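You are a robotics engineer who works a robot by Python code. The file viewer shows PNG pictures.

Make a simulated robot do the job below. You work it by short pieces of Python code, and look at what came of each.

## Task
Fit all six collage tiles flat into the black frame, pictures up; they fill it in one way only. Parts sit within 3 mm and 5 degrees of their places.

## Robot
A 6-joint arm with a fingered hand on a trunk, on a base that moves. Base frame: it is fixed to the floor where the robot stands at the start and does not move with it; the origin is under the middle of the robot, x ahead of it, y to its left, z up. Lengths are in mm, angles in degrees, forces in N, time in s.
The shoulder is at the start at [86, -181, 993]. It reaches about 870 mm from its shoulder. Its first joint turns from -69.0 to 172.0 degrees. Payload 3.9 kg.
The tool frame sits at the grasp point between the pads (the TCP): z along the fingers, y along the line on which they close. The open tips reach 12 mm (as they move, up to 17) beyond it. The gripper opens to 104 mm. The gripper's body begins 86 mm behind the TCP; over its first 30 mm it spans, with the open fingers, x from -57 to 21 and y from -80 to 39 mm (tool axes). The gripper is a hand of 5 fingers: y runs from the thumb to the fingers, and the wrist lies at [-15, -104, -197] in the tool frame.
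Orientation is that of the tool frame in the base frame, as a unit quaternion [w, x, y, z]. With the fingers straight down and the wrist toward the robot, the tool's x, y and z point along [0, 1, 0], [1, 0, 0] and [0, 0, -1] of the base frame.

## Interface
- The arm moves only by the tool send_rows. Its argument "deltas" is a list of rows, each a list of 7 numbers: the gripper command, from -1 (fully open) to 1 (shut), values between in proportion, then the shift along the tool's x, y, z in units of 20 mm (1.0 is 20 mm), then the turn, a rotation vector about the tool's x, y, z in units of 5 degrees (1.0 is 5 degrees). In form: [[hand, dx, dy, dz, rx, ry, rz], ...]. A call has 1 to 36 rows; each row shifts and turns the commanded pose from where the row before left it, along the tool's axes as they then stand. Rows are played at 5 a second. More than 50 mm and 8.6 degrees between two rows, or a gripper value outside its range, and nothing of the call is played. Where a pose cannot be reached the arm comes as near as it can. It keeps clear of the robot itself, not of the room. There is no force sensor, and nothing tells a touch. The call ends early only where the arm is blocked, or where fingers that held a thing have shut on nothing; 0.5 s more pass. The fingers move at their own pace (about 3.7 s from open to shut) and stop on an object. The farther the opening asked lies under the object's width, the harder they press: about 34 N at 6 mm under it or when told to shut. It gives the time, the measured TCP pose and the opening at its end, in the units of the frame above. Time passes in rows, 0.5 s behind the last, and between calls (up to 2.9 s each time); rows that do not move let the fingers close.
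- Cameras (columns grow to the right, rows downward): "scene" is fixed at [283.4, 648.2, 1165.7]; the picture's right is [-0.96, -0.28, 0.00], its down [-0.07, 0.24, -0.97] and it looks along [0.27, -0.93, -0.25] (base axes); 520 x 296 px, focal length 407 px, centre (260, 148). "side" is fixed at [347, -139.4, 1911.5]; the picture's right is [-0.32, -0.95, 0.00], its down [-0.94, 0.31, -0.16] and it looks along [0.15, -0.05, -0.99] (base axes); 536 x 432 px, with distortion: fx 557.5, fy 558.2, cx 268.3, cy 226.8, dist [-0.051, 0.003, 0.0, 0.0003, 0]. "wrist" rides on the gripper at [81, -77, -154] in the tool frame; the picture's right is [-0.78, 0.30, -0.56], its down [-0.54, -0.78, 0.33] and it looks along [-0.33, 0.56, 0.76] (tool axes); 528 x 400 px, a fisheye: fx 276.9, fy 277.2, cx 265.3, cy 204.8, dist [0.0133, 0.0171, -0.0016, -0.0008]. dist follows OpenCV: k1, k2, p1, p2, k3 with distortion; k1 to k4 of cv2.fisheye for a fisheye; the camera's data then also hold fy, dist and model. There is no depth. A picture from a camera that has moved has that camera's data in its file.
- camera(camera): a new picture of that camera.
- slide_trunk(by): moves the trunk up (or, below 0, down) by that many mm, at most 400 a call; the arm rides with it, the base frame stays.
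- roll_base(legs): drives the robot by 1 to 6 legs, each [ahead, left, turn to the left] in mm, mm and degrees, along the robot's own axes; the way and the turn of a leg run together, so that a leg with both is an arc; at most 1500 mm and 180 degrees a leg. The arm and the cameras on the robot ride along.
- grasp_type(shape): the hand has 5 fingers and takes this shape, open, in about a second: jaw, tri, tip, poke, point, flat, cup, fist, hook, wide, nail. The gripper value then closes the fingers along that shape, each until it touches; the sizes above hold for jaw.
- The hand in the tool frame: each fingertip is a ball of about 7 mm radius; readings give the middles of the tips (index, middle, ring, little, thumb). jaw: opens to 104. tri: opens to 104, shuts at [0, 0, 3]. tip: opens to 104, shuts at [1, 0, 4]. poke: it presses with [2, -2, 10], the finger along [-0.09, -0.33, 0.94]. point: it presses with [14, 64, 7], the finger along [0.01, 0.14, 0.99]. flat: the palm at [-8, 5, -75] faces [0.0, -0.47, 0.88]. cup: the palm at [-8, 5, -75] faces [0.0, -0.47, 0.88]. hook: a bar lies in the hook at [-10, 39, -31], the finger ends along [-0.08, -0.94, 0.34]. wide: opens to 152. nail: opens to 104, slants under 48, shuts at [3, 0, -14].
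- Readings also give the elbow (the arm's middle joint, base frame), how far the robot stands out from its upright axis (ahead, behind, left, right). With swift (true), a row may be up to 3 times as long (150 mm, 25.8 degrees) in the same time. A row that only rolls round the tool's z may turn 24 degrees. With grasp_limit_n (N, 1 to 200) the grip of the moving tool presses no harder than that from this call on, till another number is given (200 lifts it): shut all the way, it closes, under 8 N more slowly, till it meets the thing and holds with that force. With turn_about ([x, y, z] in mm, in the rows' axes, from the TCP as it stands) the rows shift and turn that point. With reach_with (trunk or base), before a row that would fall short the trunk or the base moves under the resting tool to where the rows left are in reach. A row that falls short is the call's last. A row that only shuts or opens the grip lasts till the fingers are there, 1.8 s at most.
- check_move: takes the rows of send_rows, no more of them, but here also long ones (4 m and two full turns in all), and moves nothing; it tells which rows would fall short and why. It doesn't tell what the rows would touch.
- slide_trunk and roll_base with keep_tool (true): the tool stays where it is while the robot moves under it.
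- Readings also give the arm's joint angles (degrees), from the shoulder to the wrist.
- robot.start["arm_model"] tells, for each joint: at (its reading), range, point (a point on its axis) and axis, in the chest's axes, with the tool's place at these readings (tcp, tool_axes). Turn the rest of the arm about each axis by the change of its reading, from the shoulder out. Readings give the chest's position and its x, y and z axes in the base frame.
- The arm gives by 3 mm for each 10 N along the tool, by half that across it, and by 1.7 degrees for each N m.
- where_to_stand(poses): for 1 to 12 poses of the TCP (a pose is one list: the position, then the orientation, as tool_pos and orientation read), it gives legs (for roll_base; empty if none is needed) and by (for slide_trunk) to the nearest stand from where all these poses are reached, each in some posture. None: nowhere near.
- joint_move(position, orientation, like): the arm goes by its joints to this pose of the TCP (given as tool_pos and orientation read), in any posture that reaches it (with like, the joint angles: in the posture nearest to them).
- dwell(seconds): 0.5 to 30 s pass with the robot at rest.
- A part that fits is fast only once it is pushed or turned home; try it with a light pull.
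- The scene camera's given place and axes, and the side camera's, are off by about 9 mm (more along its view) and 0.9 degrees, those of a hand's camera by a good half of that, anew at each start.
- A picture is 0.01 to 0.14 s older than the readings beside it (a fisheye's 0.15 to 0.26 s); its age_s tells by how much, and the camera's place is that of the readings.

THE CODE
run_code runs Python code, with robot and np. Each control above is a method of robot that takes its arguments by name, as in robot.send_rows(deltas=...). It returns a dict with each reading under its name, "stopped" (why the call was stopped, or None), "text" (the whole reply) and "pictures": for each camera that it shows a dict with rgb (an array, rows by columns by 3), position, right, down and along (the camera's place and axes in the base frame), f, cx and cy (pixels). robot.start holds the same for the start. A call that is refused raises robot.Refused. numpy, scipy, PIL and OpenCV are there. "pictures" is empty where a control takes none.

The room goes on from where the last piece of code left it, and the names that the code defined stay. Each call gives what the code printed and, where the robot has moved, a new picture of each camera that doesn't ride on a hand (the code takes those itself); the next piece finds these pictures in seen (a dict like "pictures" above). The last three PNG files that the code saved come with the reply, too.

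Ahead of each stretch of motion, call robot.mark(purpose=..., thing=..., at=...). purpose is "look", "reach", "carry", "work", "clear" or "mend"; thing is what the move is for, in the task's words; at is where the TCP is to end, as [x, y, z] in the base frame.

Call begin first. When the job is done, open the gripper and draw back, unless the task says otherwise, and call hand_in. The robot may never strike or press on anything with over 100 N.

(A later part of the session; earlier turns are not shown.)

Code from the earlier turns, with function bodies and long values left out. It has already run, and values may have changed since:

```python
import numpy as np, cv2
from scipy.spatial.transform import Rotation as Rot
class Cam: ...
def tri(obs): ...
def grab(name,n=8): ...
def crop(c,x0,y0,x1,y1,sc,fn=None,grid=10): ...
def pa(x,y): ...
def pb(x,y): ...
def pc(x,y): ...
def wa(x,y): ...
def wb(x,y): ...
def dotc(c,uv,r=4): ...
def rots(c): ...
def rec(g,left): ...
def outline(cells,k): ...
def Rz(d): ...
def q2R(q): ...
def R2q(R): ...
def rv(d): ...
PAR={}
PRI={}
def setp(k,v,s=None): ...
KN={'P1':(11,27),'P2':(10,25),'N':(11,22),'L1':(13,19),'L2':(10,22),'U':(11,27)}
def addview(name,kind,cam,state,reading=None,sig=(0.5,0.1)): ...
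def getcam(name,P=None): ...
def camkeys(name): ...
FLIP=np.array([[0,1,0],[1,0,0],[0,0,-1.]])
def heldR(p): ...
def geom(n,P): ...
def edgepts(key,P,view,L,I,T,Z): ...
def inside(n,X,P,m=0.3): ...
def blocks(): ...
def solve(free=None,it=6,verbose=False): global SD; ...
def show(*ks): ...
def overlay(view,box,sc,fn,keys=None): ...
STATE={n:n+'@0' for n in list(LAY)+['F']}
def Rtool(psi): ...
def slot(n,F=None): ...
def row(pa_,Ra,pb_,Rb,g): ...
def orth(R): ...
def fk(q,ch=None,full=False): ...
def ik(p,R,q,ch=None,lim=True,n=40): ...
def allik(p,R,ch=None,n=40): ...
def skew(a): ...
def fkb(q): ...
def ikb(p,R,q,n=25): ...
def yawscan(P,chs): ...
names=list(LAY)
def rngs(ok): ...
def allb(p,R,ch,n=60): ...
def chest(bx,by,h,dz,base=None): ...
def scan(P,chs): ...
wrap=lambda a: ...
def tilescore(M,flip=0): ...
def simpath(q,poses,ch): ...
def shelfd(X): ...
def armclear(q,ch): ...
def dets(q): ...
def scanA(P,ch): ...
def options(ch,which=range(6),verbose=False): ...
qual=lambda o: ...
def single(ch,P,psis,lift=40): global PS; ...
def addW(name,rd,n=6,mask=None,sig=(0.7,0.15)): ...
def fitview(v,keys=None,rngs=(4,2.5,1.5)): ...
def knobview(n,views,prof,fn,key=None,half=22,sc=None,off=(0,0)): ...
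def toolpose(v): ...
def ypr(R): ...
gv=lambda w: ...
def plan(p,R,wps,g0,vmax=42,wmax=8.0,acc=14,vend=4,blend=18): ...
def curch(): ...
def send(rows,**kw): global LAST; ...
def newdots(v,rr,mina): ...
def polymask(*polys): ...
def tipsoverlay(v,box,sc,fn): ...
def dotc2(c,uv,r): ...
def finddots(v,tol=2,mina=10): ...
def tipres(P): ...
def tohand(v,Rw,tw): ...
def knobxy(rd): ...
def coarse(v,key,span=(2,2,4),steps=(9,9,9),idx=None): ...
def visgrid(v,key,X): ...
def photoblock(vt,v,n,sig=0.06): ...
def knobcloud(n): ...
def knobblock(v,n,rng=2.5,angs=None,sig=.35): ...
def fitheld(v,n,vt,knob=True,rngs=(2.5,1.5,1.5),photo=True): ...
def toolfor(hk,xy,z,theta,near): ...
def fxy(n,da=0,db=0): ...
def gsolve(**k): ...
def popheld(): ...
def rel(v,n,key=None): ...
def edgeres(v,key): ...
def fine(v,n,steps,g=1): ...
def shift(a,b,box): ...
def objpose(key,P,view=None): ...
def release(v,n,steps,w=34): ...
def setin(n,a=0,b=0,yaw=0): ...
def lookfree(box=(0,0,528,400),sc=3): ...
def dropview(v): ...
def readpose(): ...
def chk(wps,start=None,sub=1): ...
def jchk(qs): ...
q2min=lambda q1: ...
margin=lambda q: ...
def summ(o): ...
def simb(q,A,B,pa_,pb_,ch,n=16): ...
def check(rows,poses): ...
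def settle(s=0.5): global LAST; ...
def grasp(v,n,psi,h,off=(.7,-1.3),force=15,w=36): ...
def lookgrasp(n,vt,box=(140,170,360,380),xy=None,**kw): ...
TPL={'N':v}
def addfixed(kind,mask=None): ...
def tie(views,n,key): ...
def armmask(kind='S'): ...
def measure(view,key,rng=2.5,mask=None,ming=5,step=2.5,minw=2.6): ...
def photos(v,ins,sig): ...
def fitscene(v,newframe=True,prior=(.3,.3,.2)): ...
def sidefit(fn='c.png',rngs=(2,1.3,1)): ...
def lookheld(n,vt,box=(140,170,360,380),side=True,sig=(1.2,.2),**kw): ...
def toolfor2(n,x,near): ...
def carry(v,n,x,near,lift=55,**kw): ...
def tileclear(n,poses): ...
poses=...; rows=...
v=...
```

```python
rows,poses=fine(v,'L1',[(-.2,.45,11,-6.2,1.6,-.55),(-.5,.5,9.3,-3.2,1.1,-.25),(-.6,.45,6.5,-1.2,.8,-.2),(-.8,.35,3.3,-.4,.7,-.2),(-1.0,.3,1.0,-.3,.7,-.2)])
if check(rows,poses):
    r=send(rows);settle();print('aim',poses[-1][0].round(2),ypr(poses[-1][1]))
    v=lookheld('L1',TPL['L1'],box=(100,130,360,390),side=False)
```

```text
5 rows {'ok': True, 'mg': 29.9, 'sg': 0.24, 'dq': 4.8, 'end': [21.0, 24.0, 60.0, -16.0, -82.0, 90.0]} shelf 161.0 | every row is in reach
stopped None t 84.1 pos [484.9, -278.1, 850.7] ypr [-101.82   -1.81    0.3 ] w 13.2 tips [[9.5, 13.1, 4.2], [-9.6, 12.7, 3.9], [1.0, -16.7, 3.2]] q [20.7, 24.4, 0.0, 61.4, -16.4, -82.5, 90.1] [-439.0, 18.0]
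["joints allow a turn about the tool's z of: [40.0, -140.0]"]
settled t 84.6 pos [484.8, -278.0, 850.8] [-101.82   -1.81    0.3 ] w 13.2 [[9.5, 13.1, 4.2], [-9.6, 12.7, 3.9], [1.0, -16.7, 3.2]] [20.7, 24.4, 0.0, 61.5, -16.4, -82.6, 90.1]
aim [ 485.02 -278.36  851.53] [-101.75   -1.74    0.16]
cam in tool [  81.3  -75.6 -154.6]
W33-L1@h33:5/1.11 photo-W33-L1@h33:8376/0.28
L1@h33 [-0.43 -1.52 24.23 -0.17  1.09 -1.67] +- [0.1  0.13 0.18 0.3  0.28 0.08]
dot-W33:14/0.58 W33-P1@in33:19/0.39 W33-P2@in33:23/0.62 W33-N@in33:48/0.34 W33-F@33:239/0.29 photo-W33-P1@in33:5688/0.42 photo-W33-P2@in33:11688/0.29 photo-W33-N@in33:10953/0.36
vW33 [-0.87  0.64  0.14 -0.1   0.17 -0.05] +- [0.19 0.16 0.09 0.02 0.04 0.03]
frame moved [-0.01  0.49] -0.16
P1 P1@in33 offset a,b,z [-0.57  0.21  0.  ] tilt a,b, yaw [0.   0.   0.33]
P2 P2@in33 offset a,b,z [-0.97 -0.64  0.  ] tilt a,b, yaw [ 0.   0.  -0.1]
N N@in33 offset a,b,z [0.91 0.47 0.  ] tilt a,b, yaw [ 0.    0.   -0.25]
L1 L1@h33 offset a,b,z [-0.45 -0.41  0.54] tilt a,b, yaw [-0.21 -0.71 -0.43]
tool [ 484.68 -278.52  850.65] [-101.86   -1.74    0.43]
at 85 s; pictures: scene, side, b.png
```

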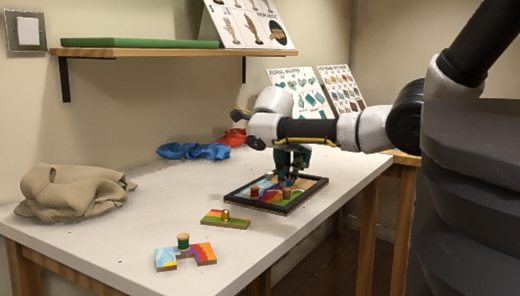

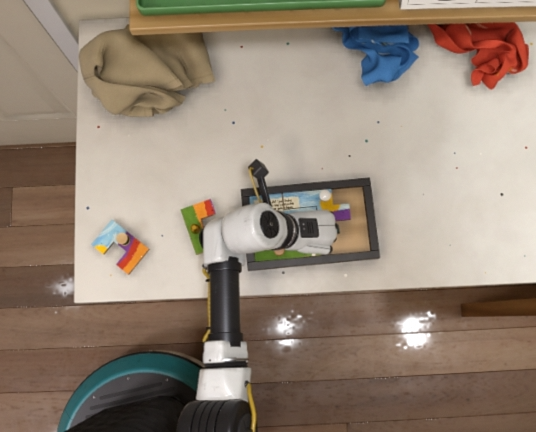

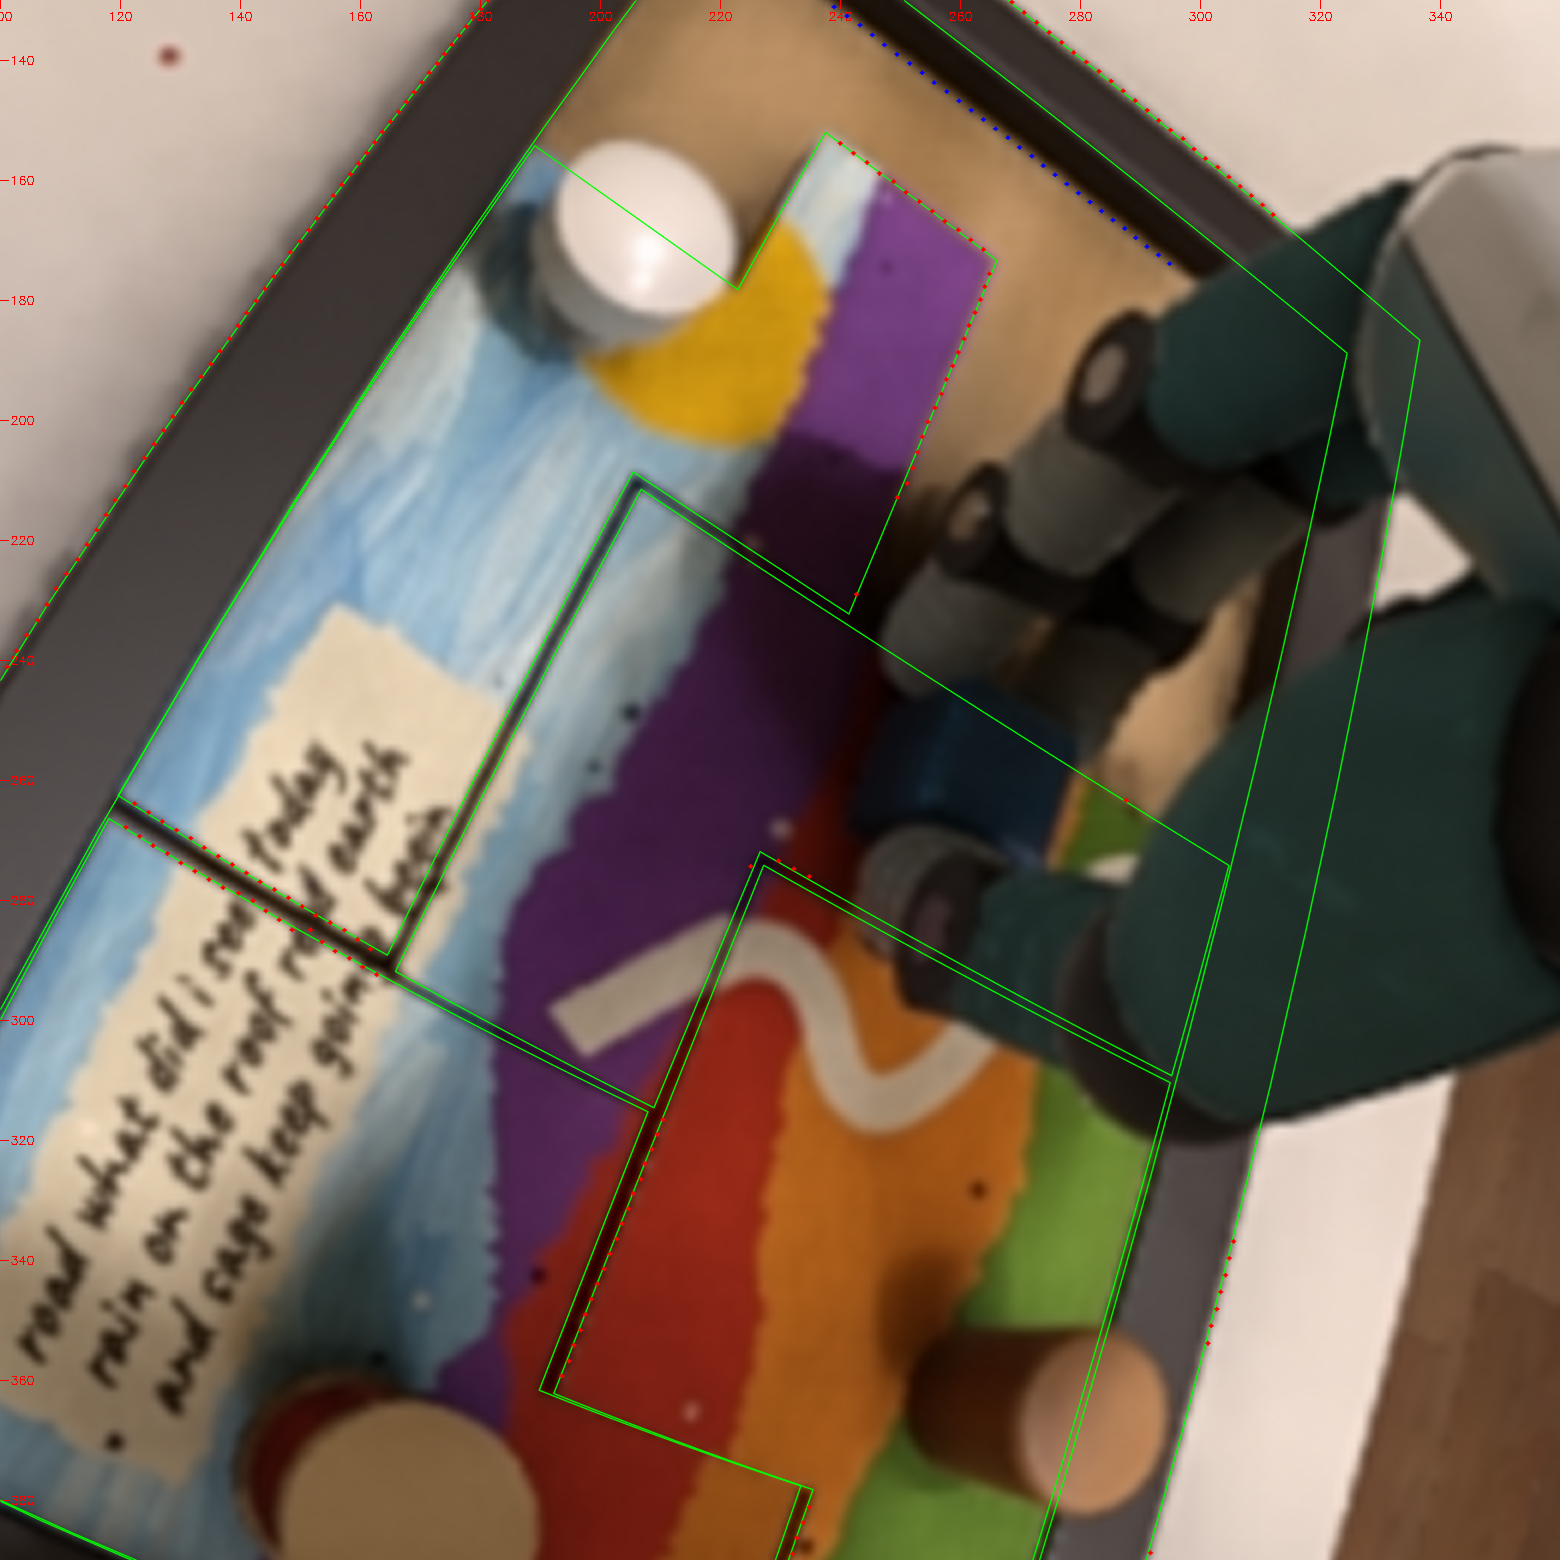

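```python
rows,(p,R)=release(v,'L1',[(-1.0,-.2,-.2,0,-.3,-.2)],w=32)
zt=PAR['zt'][0];T=PAR['L2@0'];ps=-103;tg=np.array([T[0],T[1],zt+51])-Rtool(ps)@[0,0,0]
rows2,poses=plan(p,R,[(p+[0,0,50],-102,42),(tg+[0,0,26],ps,42),(tg,ps,42)],34,vmax=38,acc=12)
print([(x[0][2]-zt).round().item() for x in poses]);PTS12=np.array([[*PAR[n+'@0'][:2],843] for n in names]+[[*slot(n)[:2],850] for n in names]);options(curch(),[4,5],True)
if check(rows+rows2,poses):
    robot.mark(purpose='carry',thing='collage tile with the blue cube',at=p.tolist());r=send(rows)
    if not r['stopped']:
        robot.mark(purpose='reach',thing='collage tile with the thimble',at=(tg-[0,0,27]).tolist());r=send(rows2);settle()
        setin('L1',-.7,-.3);v=lookfree();print('aim',tg);edgeres(v,'L2@0');sidefit()
        knobview('L2',[v,'W8','W15'],[(9.3,0),(7,17),(4,21)],'b.png')
```

```text
[30.0, 39.0, 58.0, 79.0, 79.0, 79.0, 78.0, 78.0, 78.0, 75.0, 60.0, 51.0]
   L2 [(-140, -64, 6, 0.22, 125, 30), (-130, -54, 8, 0.26, 128, 39), (-120, -44, 11, 0.24, 135, 47), (-110, -34, 15, 0.22, 145, 54), (-100, -24, 19, 0.2, 159, 60), (-90, -14, 23, 0.19, 175, 65), (-80, -4, 23, 0.19, 192, 71), (-70, 5, 24, 0.18, 210, 75), (-60, 15, 26, 0.14, 228, 79)]
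   U [(-10, -56, 4, 0.21, 200, 89), (0, -46, 12, 0.2, 218, 91), (10, -36, 20, 0.18, 236, 91), (20, -26, 24, 0.15, 253, 90), (30, -16, 27, 0.09, 252, 89)]
13 rows {'ok': True, 'mg': 16.0, 'sg': 0.31, 'dq': 4.9, 'end': [27.0, -0.0, 64.0, -37.0, -96.0, 96.0]} shelf 146.0 | every row is in reach
stopped None t 86.3 pos [485.3, -278.0, 850.9] ypr [-101.36   -1.74   -0.17] w 33.0 tips [[9.0, 23.2, 4.3], [-8.7, 24.4, 4.0], [-0.2, -25.0, 3.3]] q [20.3, 24.6, 0.0, 62.1, -15.8, -82.2, 89.9] [-439.0, 18.0]
["joints allow a turn about the tool's z of: [40.0, -140.0]"]
stopped None t 89.0 pos [561.1, -65.7, 872.3] ypr [-102.97   -0.27   -0.32] w 40.8 tips [[9.1, 28.2, 3.1], [-9.4, 28.3, 4.2], [-0.5, -28.5, 3.0]] q [26.1, -0.6, 0.0, 65.9, -37.7, -96.0, 95.6] [-439.0, 18.0]
["joints allow a turn about the tool's z of: [60.0, -210.0]"]
settled t 89.5 pos [560.9, -65.8, 872.3] [-102.86   -0.38   -0.3 ] w 40.8 [[9.1, 28.2, 3.1], [-9.4, 28.3, 4.2], [-0.5, -28.5, 3.0]] [26.1, -0.6, 0.0, 66.0, -37.7, -96.0, 95.6]
cam in tool [  78.5  -76.4 -152.2]
dot-W34:18/1.12 W34-L2@0:103/0.31 W34-U@0:9/0.27 W34-F@33:100/0.26 W34-P1@in33:5/1.35 W34-N@in33:12/0.06 W34-L1@in33:8/0.45
vW34 [ 0.08 -2.29 -0.9  -0.09 -0.03 -0.05] +- [0.13 0.15 0.11 0.03 0.03 0.02]
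tool [559.25 -66.69 871.61] [-102.91   -0.15   -0.32]
aim [560.53588471 -66.99470373 870.80809329]
W34 L2@0 01t:8/-0.03 02t:14/0.01 03t:12/0.00 04t:12/-0.08 05b:29/0.01 05t:28/0.07
side: frame moved [-0.43  0.06] -0.05 [ 500.42 -281.44 -103.15]
   sd [0.04 0.08 0.12] P1 P1@in35 offset a,b,z [-0.44  0.62  0.  ] tilt a,b, yaw [0.   0.   0.28]
   sd [0.05 0.05 0.08] P2 P2@in35 offset a,b,z [-0.39 -0.88  0.  ] tilt a,b, yaw [ 0.    0.   -0.54]
   sd [0.04 0.07 0.09] N N@in35 offset a,b,z [0.94 0.14 0.  ] tilt a,b, yaw [ 0.    0.   -0.02]
   sd [0.05 0.04 0.06] L1 L1@in35 offset a,b,z [0.17 0.16 0.  ] tilt a,b, yaw [0. 0. 1.]
at 89 s; pictures: scene, side, a.png, c.png, b.png
```

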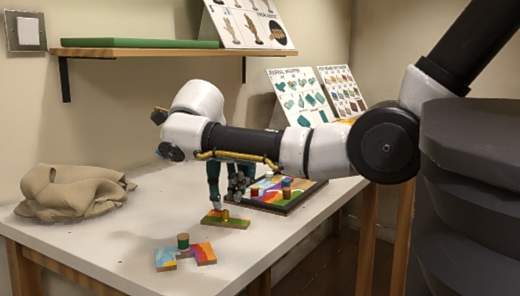

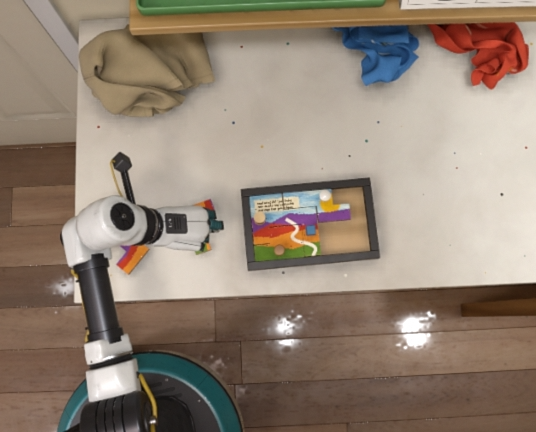

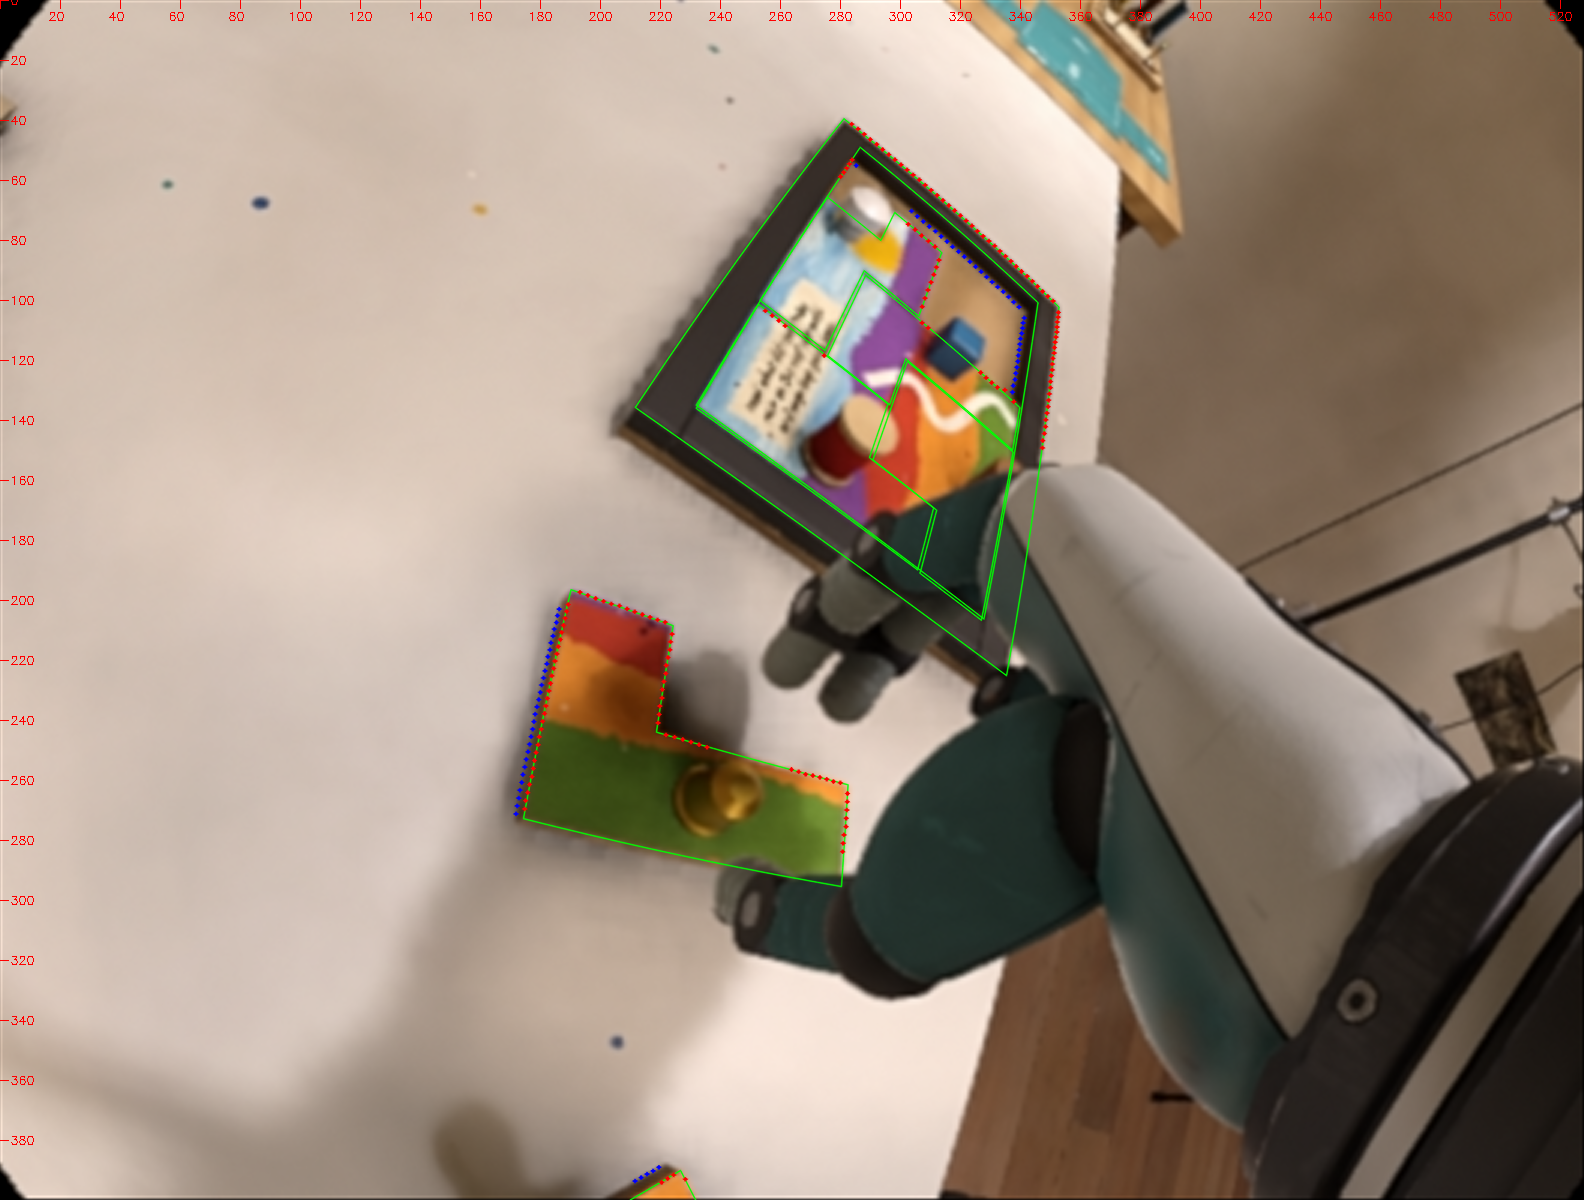

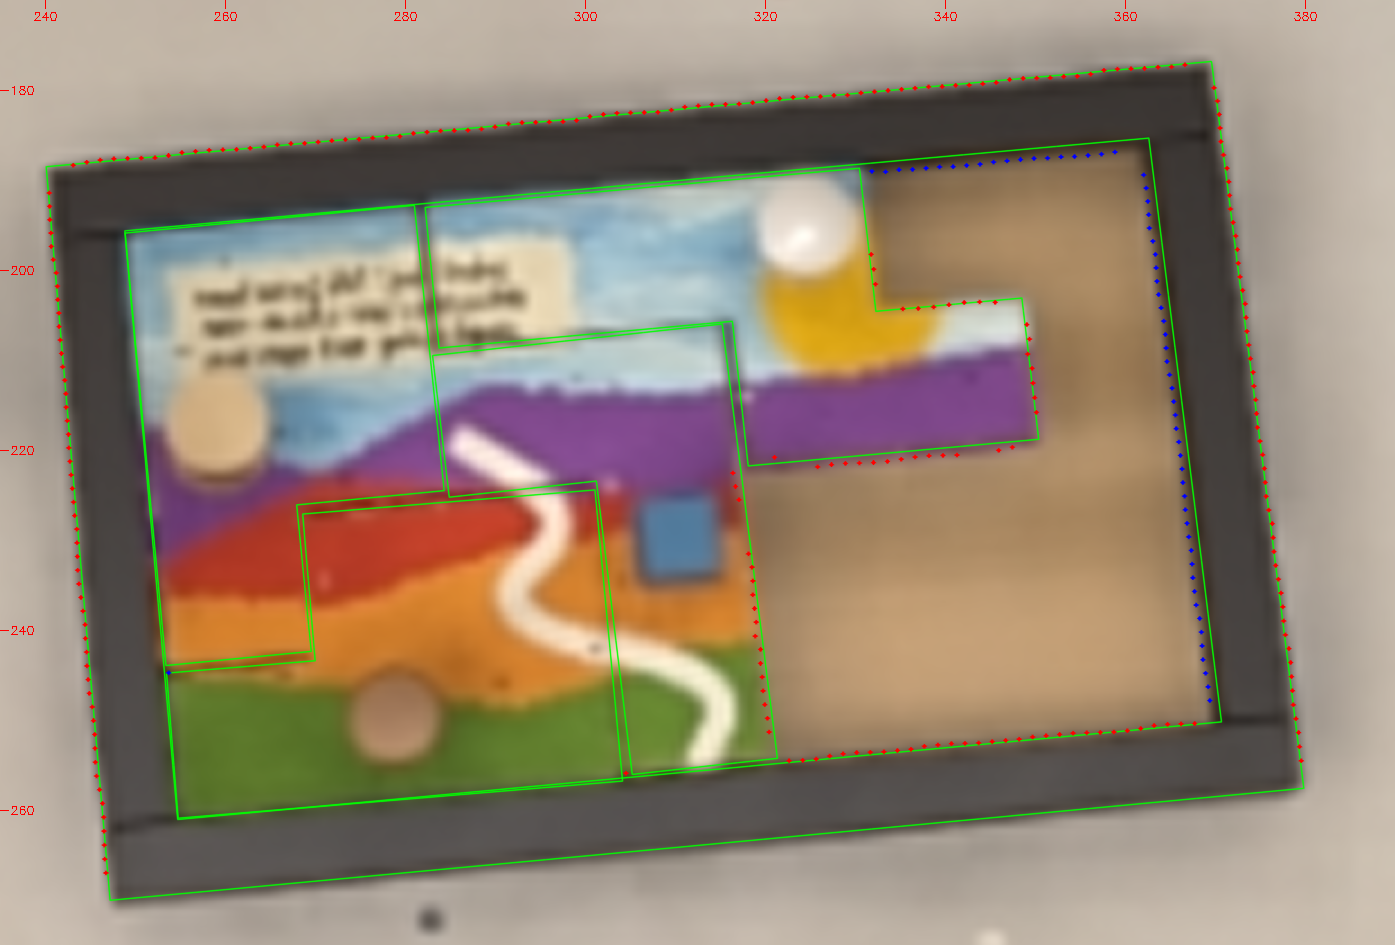

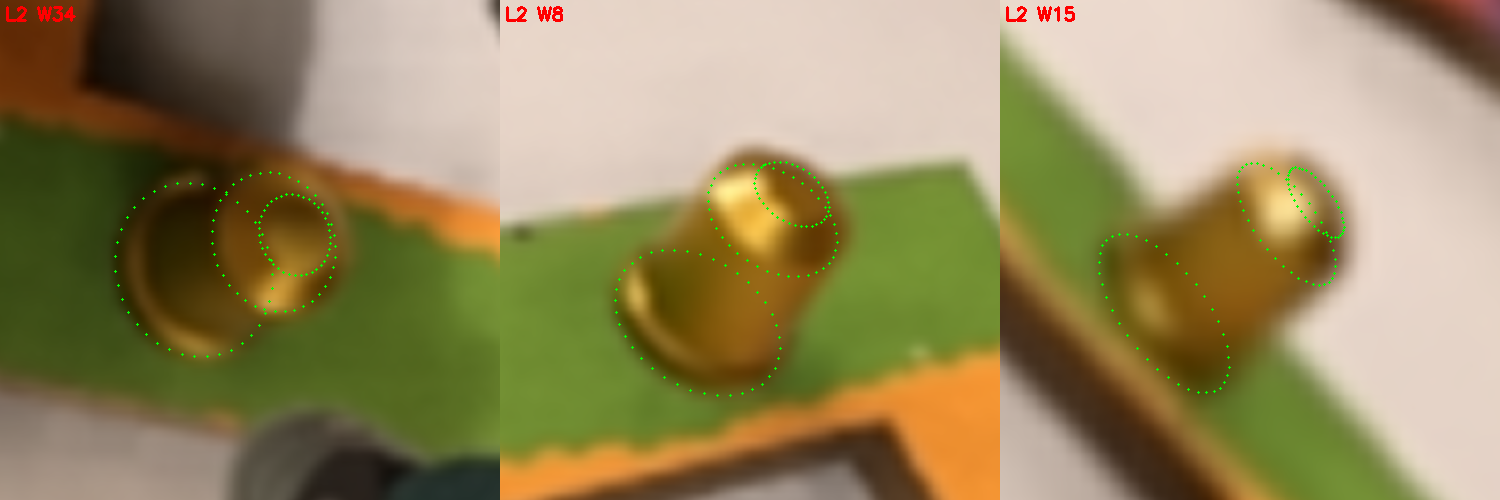

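```python
TPL['L2']=v;KN['L2']=(8.5,22)
robot.mark(purpose='reach',thing='collage tile with the thimble',at=[560.5,-67,844])
grasp(v,'L2',-103,24.3,off=(0,0),force=7,w=30);v=lookgrasp('L2',TPL['L2']);edgeres(v,STATE['L2'])
```

```text
4 rows {'ok': True, 'mg': 19.9, 'sg': 0.35, 'dq': 1.9, 'end': [27.0, -0.0, 59.0, -37.0, -92.0, 99.0]} shelf 160.0 | every row is in reach
stopped None t 92.4 pos [560.6, -67.2, 845.2] ypr [-102.86   -0.14   -0.21] w 8.2 tips [[9.8, 8.7, 3.9], [-8.9, 10.6, 4.3], [1.0, -13.3, 3.4]] q [26.4, -0.5, 0.0, 60.4, -37.4, -92.0, 98.7] [-439.0, 18.0]
["joints allow a turn about the tool's z of: [50.0, -200.0]"]
aim [560.5 -67.  844.1]
cam in tool [  80.   -77.1 -153.9]
dot-W36:14/0.97 W36-F@35:105/0.47 W36-P1@in35:1/0.30 W36-N@in35:11/0.43 W36-L1@in35:10/1.53
vW36 [-0.79 -0.5   0.   -0.05 -0.13  0.06] +- [0.16 0.28 0.18 0.05 0.03 0.03]
before closing [  0.13  -0.03  24.8   -0.25   0.02 -75.45] tips (array([-0.52343268,  0.06937307]), np.float64(13.455890290209066))
[0.  0.5 0.  0.  0.  0. ]
W36-L2@h36:93/0.32 photo-W36-L2@h36:8961/0.27
L2@h36 [ -0.65   0.58  25.65  -0.17  -0.5  -75.49] +- [0.07 0.16 0.3  0.17 0.22 0.07]
tool [560.3  -66.97 844.61] [-102.91   -0.08   -0.23]
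W36 L2@h36 02t:4/0.10 03t:13/0.03 04t:13/-0.07 05b:32/-0.03 05t:31/-0.01
at 92 s; pictures: scene, side, b.png
```

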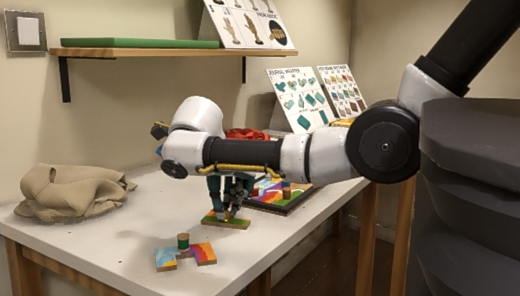

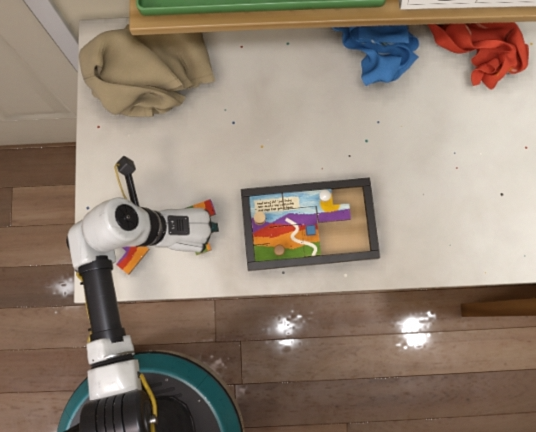

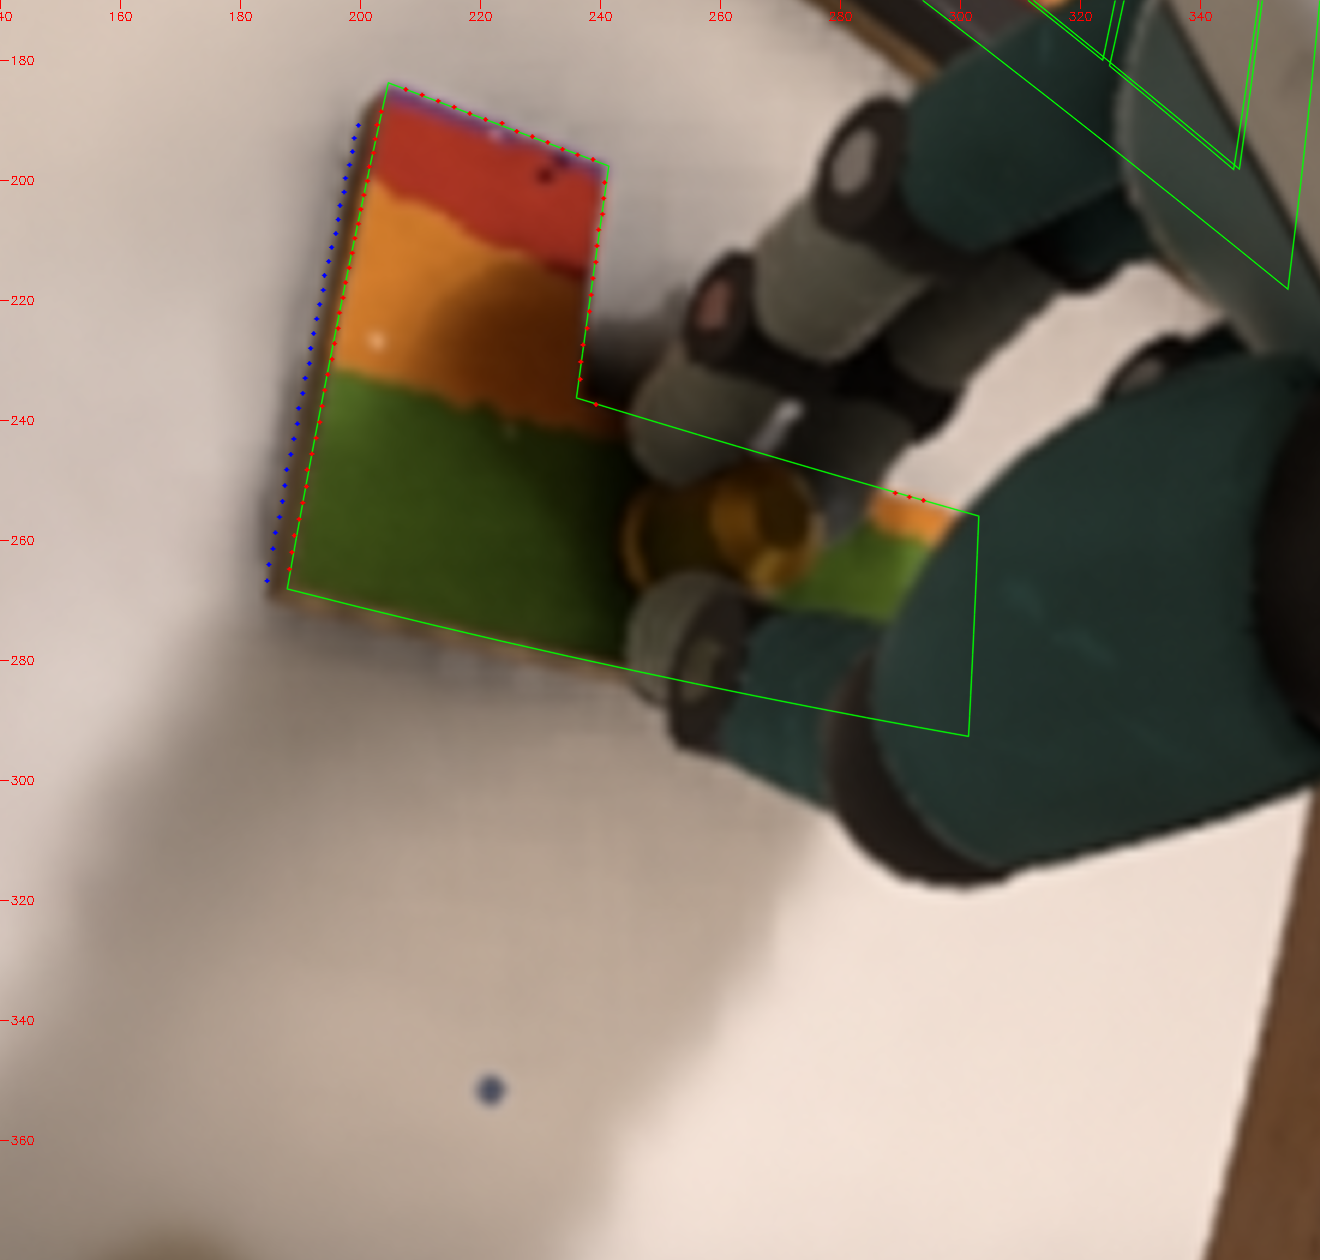

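```python
k=STATE['L2'];PRI[k]=(np.r_[PAR[k][:2],24.8,-.25,.02,PAR[k][5]],np.array([3,3,.1,.25,.25,3]));fitheld(v,'L2',TPL['L2']);HT={'L2':v}
rows,poses=carry(v,'L2',(2.5,0,17.5,0,-4,0),-28,lift=57);print(tileclear('L2',poses))
if check(rows,poses) and min(tileclear('L2',poses).values())>=7:
    robot.mark(purpose='carry',thing='collage tile with the thimble',at=toolfor2('L2',(0,0,0),-28)[0].tolist());r=send(rows);settle()
    fitscene.__defaults__=(True,(.15,.15,.1));v=lookheld('L2',HT['L2'],box=(100,110,360,390),side=False,rngs=(4,2.5,1.5,1.5));edgeres(v,STATE['L2'])
```

```text
W36-L2@h36:94/0.35 photo-W36-L2@h36:8931/0.27
L2@h36 [ -0.51   0.18  24.85  -0.27  -0.04 -75.52] +- [0.04 0.06 0.09 0.14 0.13 0.07]
to [ 439.  -333.1  868.1] -27.6 [-3.6  0.8  0. ]
{'P1': 15, 'P2': 18, 'N': 36, 'L1': 8, 'U': 110}
15 rows {'ok': True, 'mg': 15.9, 'sg': 0.22, 'dq': 9.9, 'end': [-8.0, 53.0, 80.0, 37.0, -41.0, 23.0]} shelf 148.0 | every row is in reach
stopped None t 95.9 pos [438.7, -334.9, 867.0] ypr [-27.84  -3.3    0.82] w 5.1 tips [[8.9, 10.6, 4.7], [-8.1, 9.5, 4.4], [1.0, -14.0, 3.1]] q [-8.6, 53.5, 0.0, 80.9, 36.4, -41.2, 24.2] [-439.0, 18.0]
["joints allow a turn about the tool's z of: [120.0, -60.0]"]
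settled t 96.4 pos [438.6, -334.8, 867.0] [-27.84  -3.3    0.82] w 5.1 [[8.9, 10.6, 4.7], [-8.1, 9.5, 4.4], [1.0, -14.0, 3.1]] [-8.6, 53.5, 0.0, 81.0, 36.3, -41.2, 24.3]
cam in tool [  82.8  -77.5 -153.9]
W37-L2@h37:97/0.44 photo-W37-L2@h37:8889/0.35
L2@h37 [ -1.26  -0.06  26.61  -2.47   1.49 -76.46] +- [0.07 0.13 0.25 0.15 0.22 0.07]
dot-W37:10/2.19 W37-P1@in37:17/0.42 W37-N@in37:51/0.49 W37-L1@in37:27/0.46 W37-F@37:169/0.22 photo-W37-P1@in37:8301/0.25 photo-W37-P2@in37:13974/0.18 photo-W37-N@in37:10998/0.38 photo-W37-L1@in37:8583/0.23
vW37 [ 0.93 -0.72 -0.76 -0.26  0.04 -0.12] +- [0.15 0.13 0.08 0.03 0.03 0.03]
frame moved [0.09 0.07] 0.06
P1 P1@in37 offset a,b,z [-0.26  0.17  0.  ] tilt a,b, yaw [0.   0.   0.33]
P2 P2@in37 offset a,b,z [-0.61 -0.64  0.  ] tilt a,b, yaw [ 0.    0.   -0.09]
N N@in37 offset a,b,z [1.45 0.57 0.  ] tilt a,b, yaw [ 0.    0.   -0.26]
L1 L1@in37 offset a,b,z [-0.6   0.13  0.  ] tilt a,b, yaw [0.   0.   0.22]
L2 L2@h37 offset a,b,z [ 3.65 -1.31 15.68] tilt a,b, yaw [-2.44 -5.63 -1.17]
tool [ 438.35 -333.57  868.  ] [-27.74  -3.41   1.23]
W37 L2@h37 00b:9/-0.11 00t:19/0.11 02t:7/-0.01 03t:13/-0.12 04t:6/0.85 05b:17/-0.11 05t:26/-0.03
at 96 s; pictures: scene, side, b.png
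```

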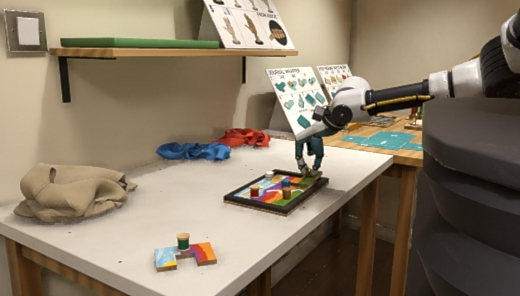

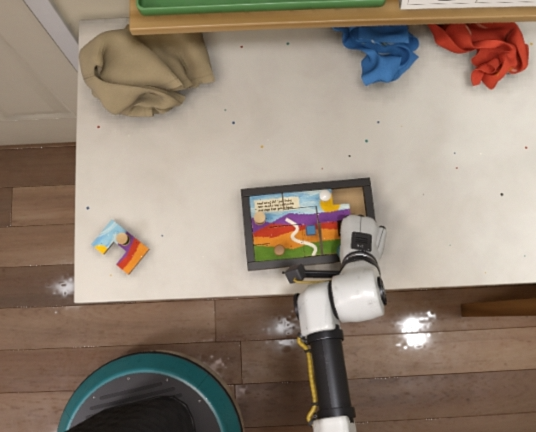

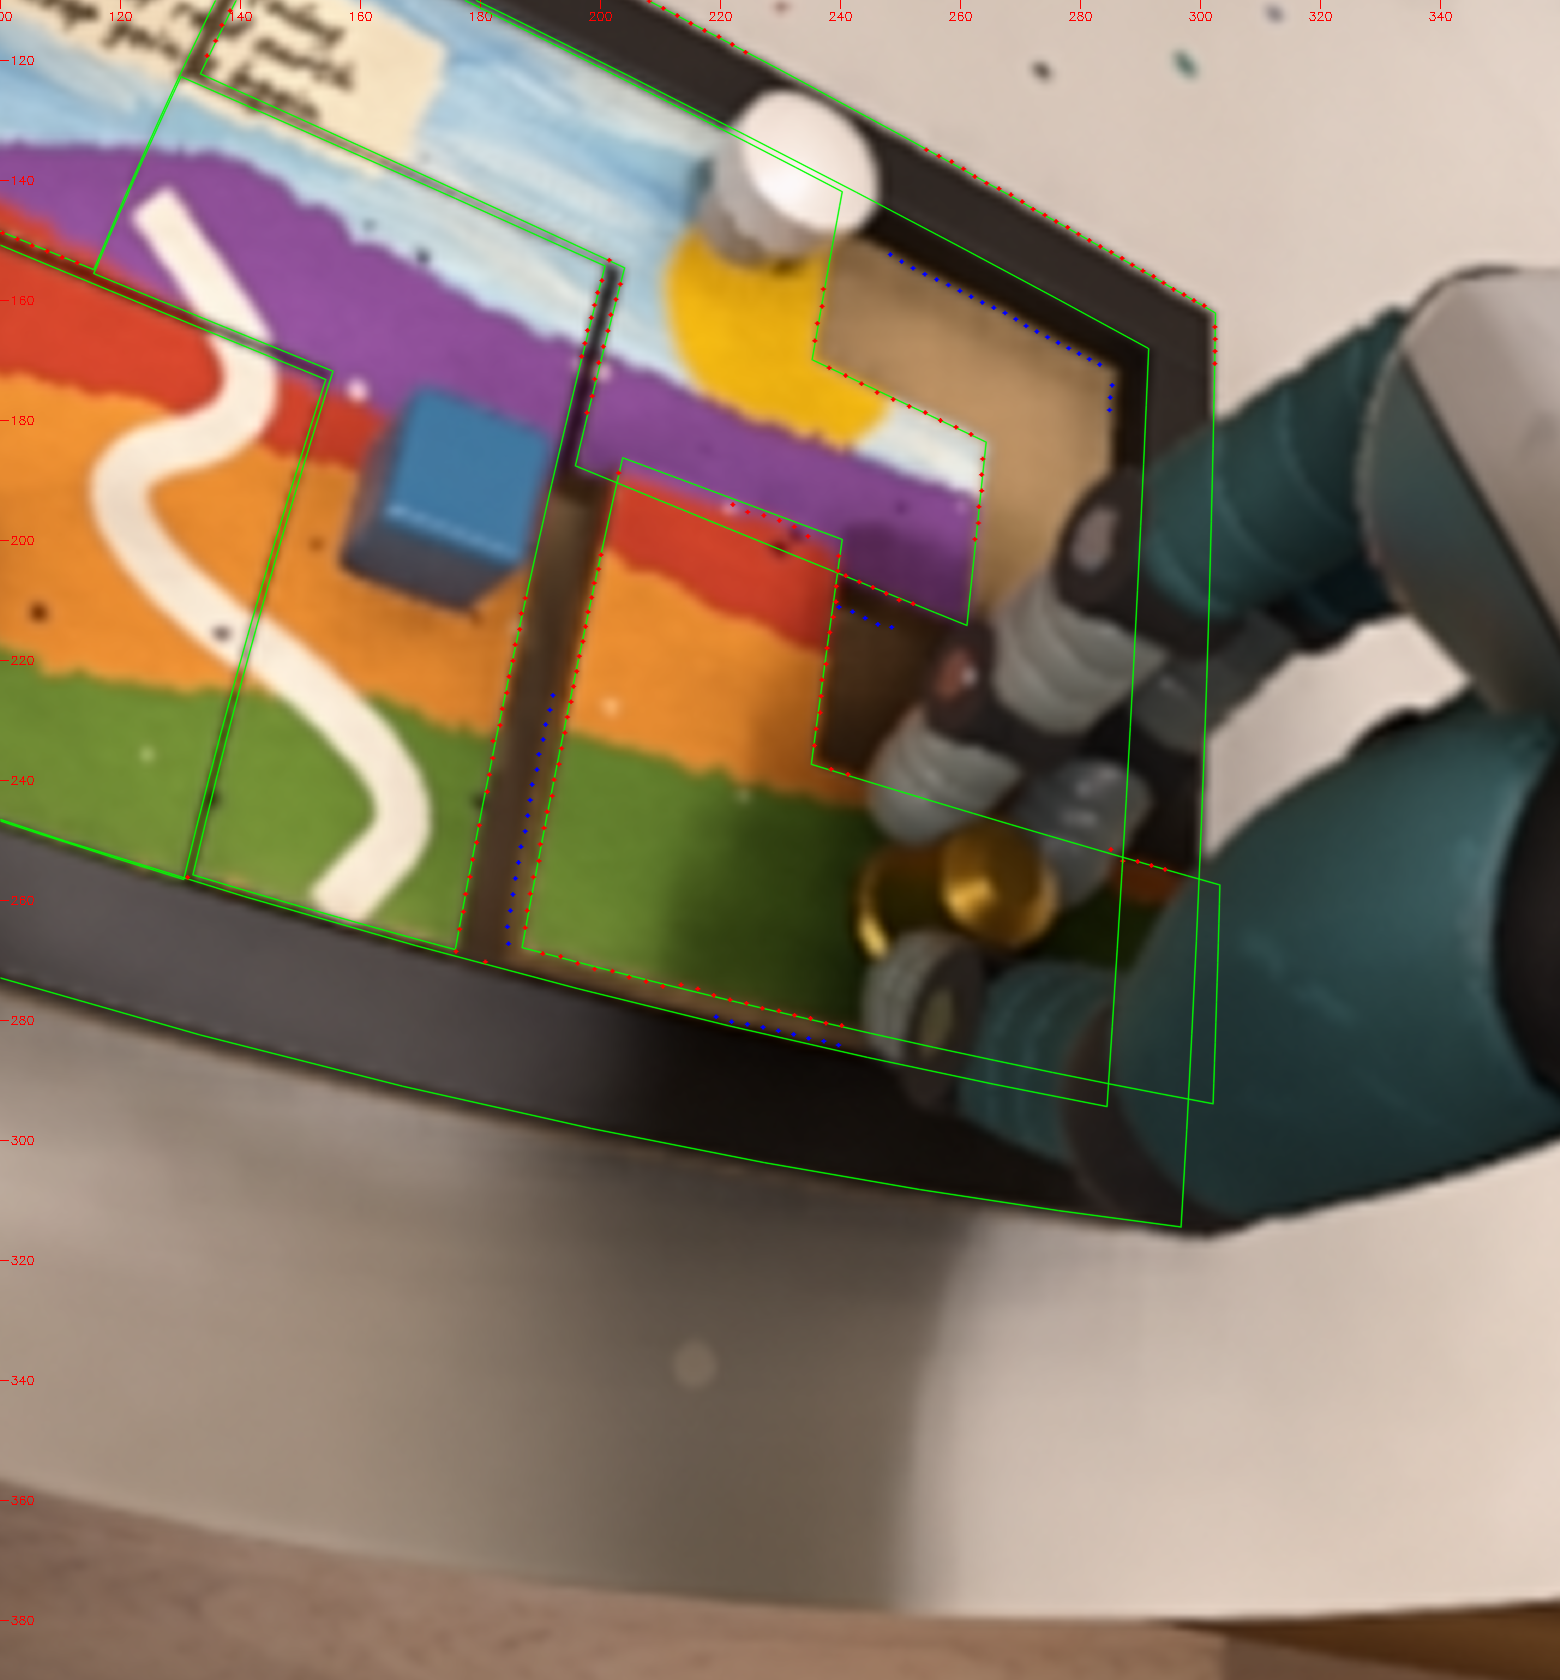

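```python
rows,poses=fine(v,'L2',[(2.4,0,14.6,-.8,-4.4,-.3),(1.7,.4,12.3,0,-3.5,0),(1.1,.4,9.3,0,-3.5,0),(-.3,.3,8,0,-2.8,0),(-.4,.2,4.5,0,-1,0),(-.4,-.1,1.0,0,0,0)])
if check(rows,poses):
    r=send(rows);settle();print('aim',poses[-1][0].round(2),ypr(poses[-1][1]))
    fitscene.__defaults__=(True,(.4,.4,.3));v=lookheld('L2',HT['L2'],box=(100,110,360,390),side=False)
```

```text
6 rows {'ok': True, 'mg': 56.3, 'sg': 0.21, 'dq': 3.9, 'end': [-8.0, 53.0, 76.0, 48.0, -36.0, 16.0]} shelf 325.0 | every row is in reach
stopped None t 98.6 pos [440.2, -330.6, 852.1] ypr [-26.66   1.31  -2.56] w 5.1 tips [[8.9, 10.6, 4.7], [-8.1, 9.5, 4.4], [1.0, -14.0, 3.1]] q [-8.3, 53.5, 0.0, 77.4, 46.7, -36.1, 17.3] [-439.0, 18.0]
["joints allow a turn about the tool's z of: [120.0, -50.0]"]
settled t 99.1 pos [440.3, -330.5, 852.2] [-26.66   1.31  -2.56] w 5.1 [[8.9, 10.6, 4.7], [-8.1, 9.5, 4.4], [1.0, -14.0, 3.1]] [-8.3, 53.5, 0.0, 77.4, 46.7, -36.1, 17.3]
aim [ 438.73 -332.18  853.47] [-26.63   1.54  -2.44]
cam in tool [  80.5  -77.5 -155. ]
W38-L2@h38:29/0.80 photo-W38-L2@h38:8808/0.32
L2@h38 [ -1.66   0.53  27.76  -2.75   0.66 -76.61] +- [0.1  0.17 0.31 0.19 0.27 0.09]
dot-W38:10/1.22 W38-N@in38:48/0.64 W38-L1@in38:11/0.71 W38-F@38:169/0.33 W38-P1@in38:5/0.05 photo-W38-P1@in38:8154/0.25 photo-W38-P2@in38:13887/0.18 photo-W38-N@in38:10575/0.25 photo-W38-L1@in38:8253/0.23
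vW38 [ 0.36 -0.67 -0.13 -0.34 -0.07 -0.23] +- [0.16 0.13 0.08 0.03 0.04 0.03]
frame moved [0.12 0.26] 0.05
P1 P1@in38 offset a,b,z [-0.31  0.22  0.  ] tilt a,b, yaw [0.   0.   0.26]
P2 P2@in38 offset a,b,z [-0.58 -0.6   0.  ] tilt a,b, yaw [ 0.    0.   -0.05]
N N@in38 offset a,b,z [1.49 0.55 0.  ] tilt a,b, yaw [ 0.    0.   -0.28]
L1 L1@in38 offset a,b,z [-1.07  0.16  0.  ] tilt a,b, yaw [ 0.    0.   -0.32]
L2 L2@h38 offset a,b,z [-1.43  0.36 -0.28] tilt a,b, yaw [ 0.62 -0.67 -0.19]
tool [ 439.36 -330.84  853.35] [-26.6    1.37  -2.28]
at 99 s; pictures: scene, side, b.png
```

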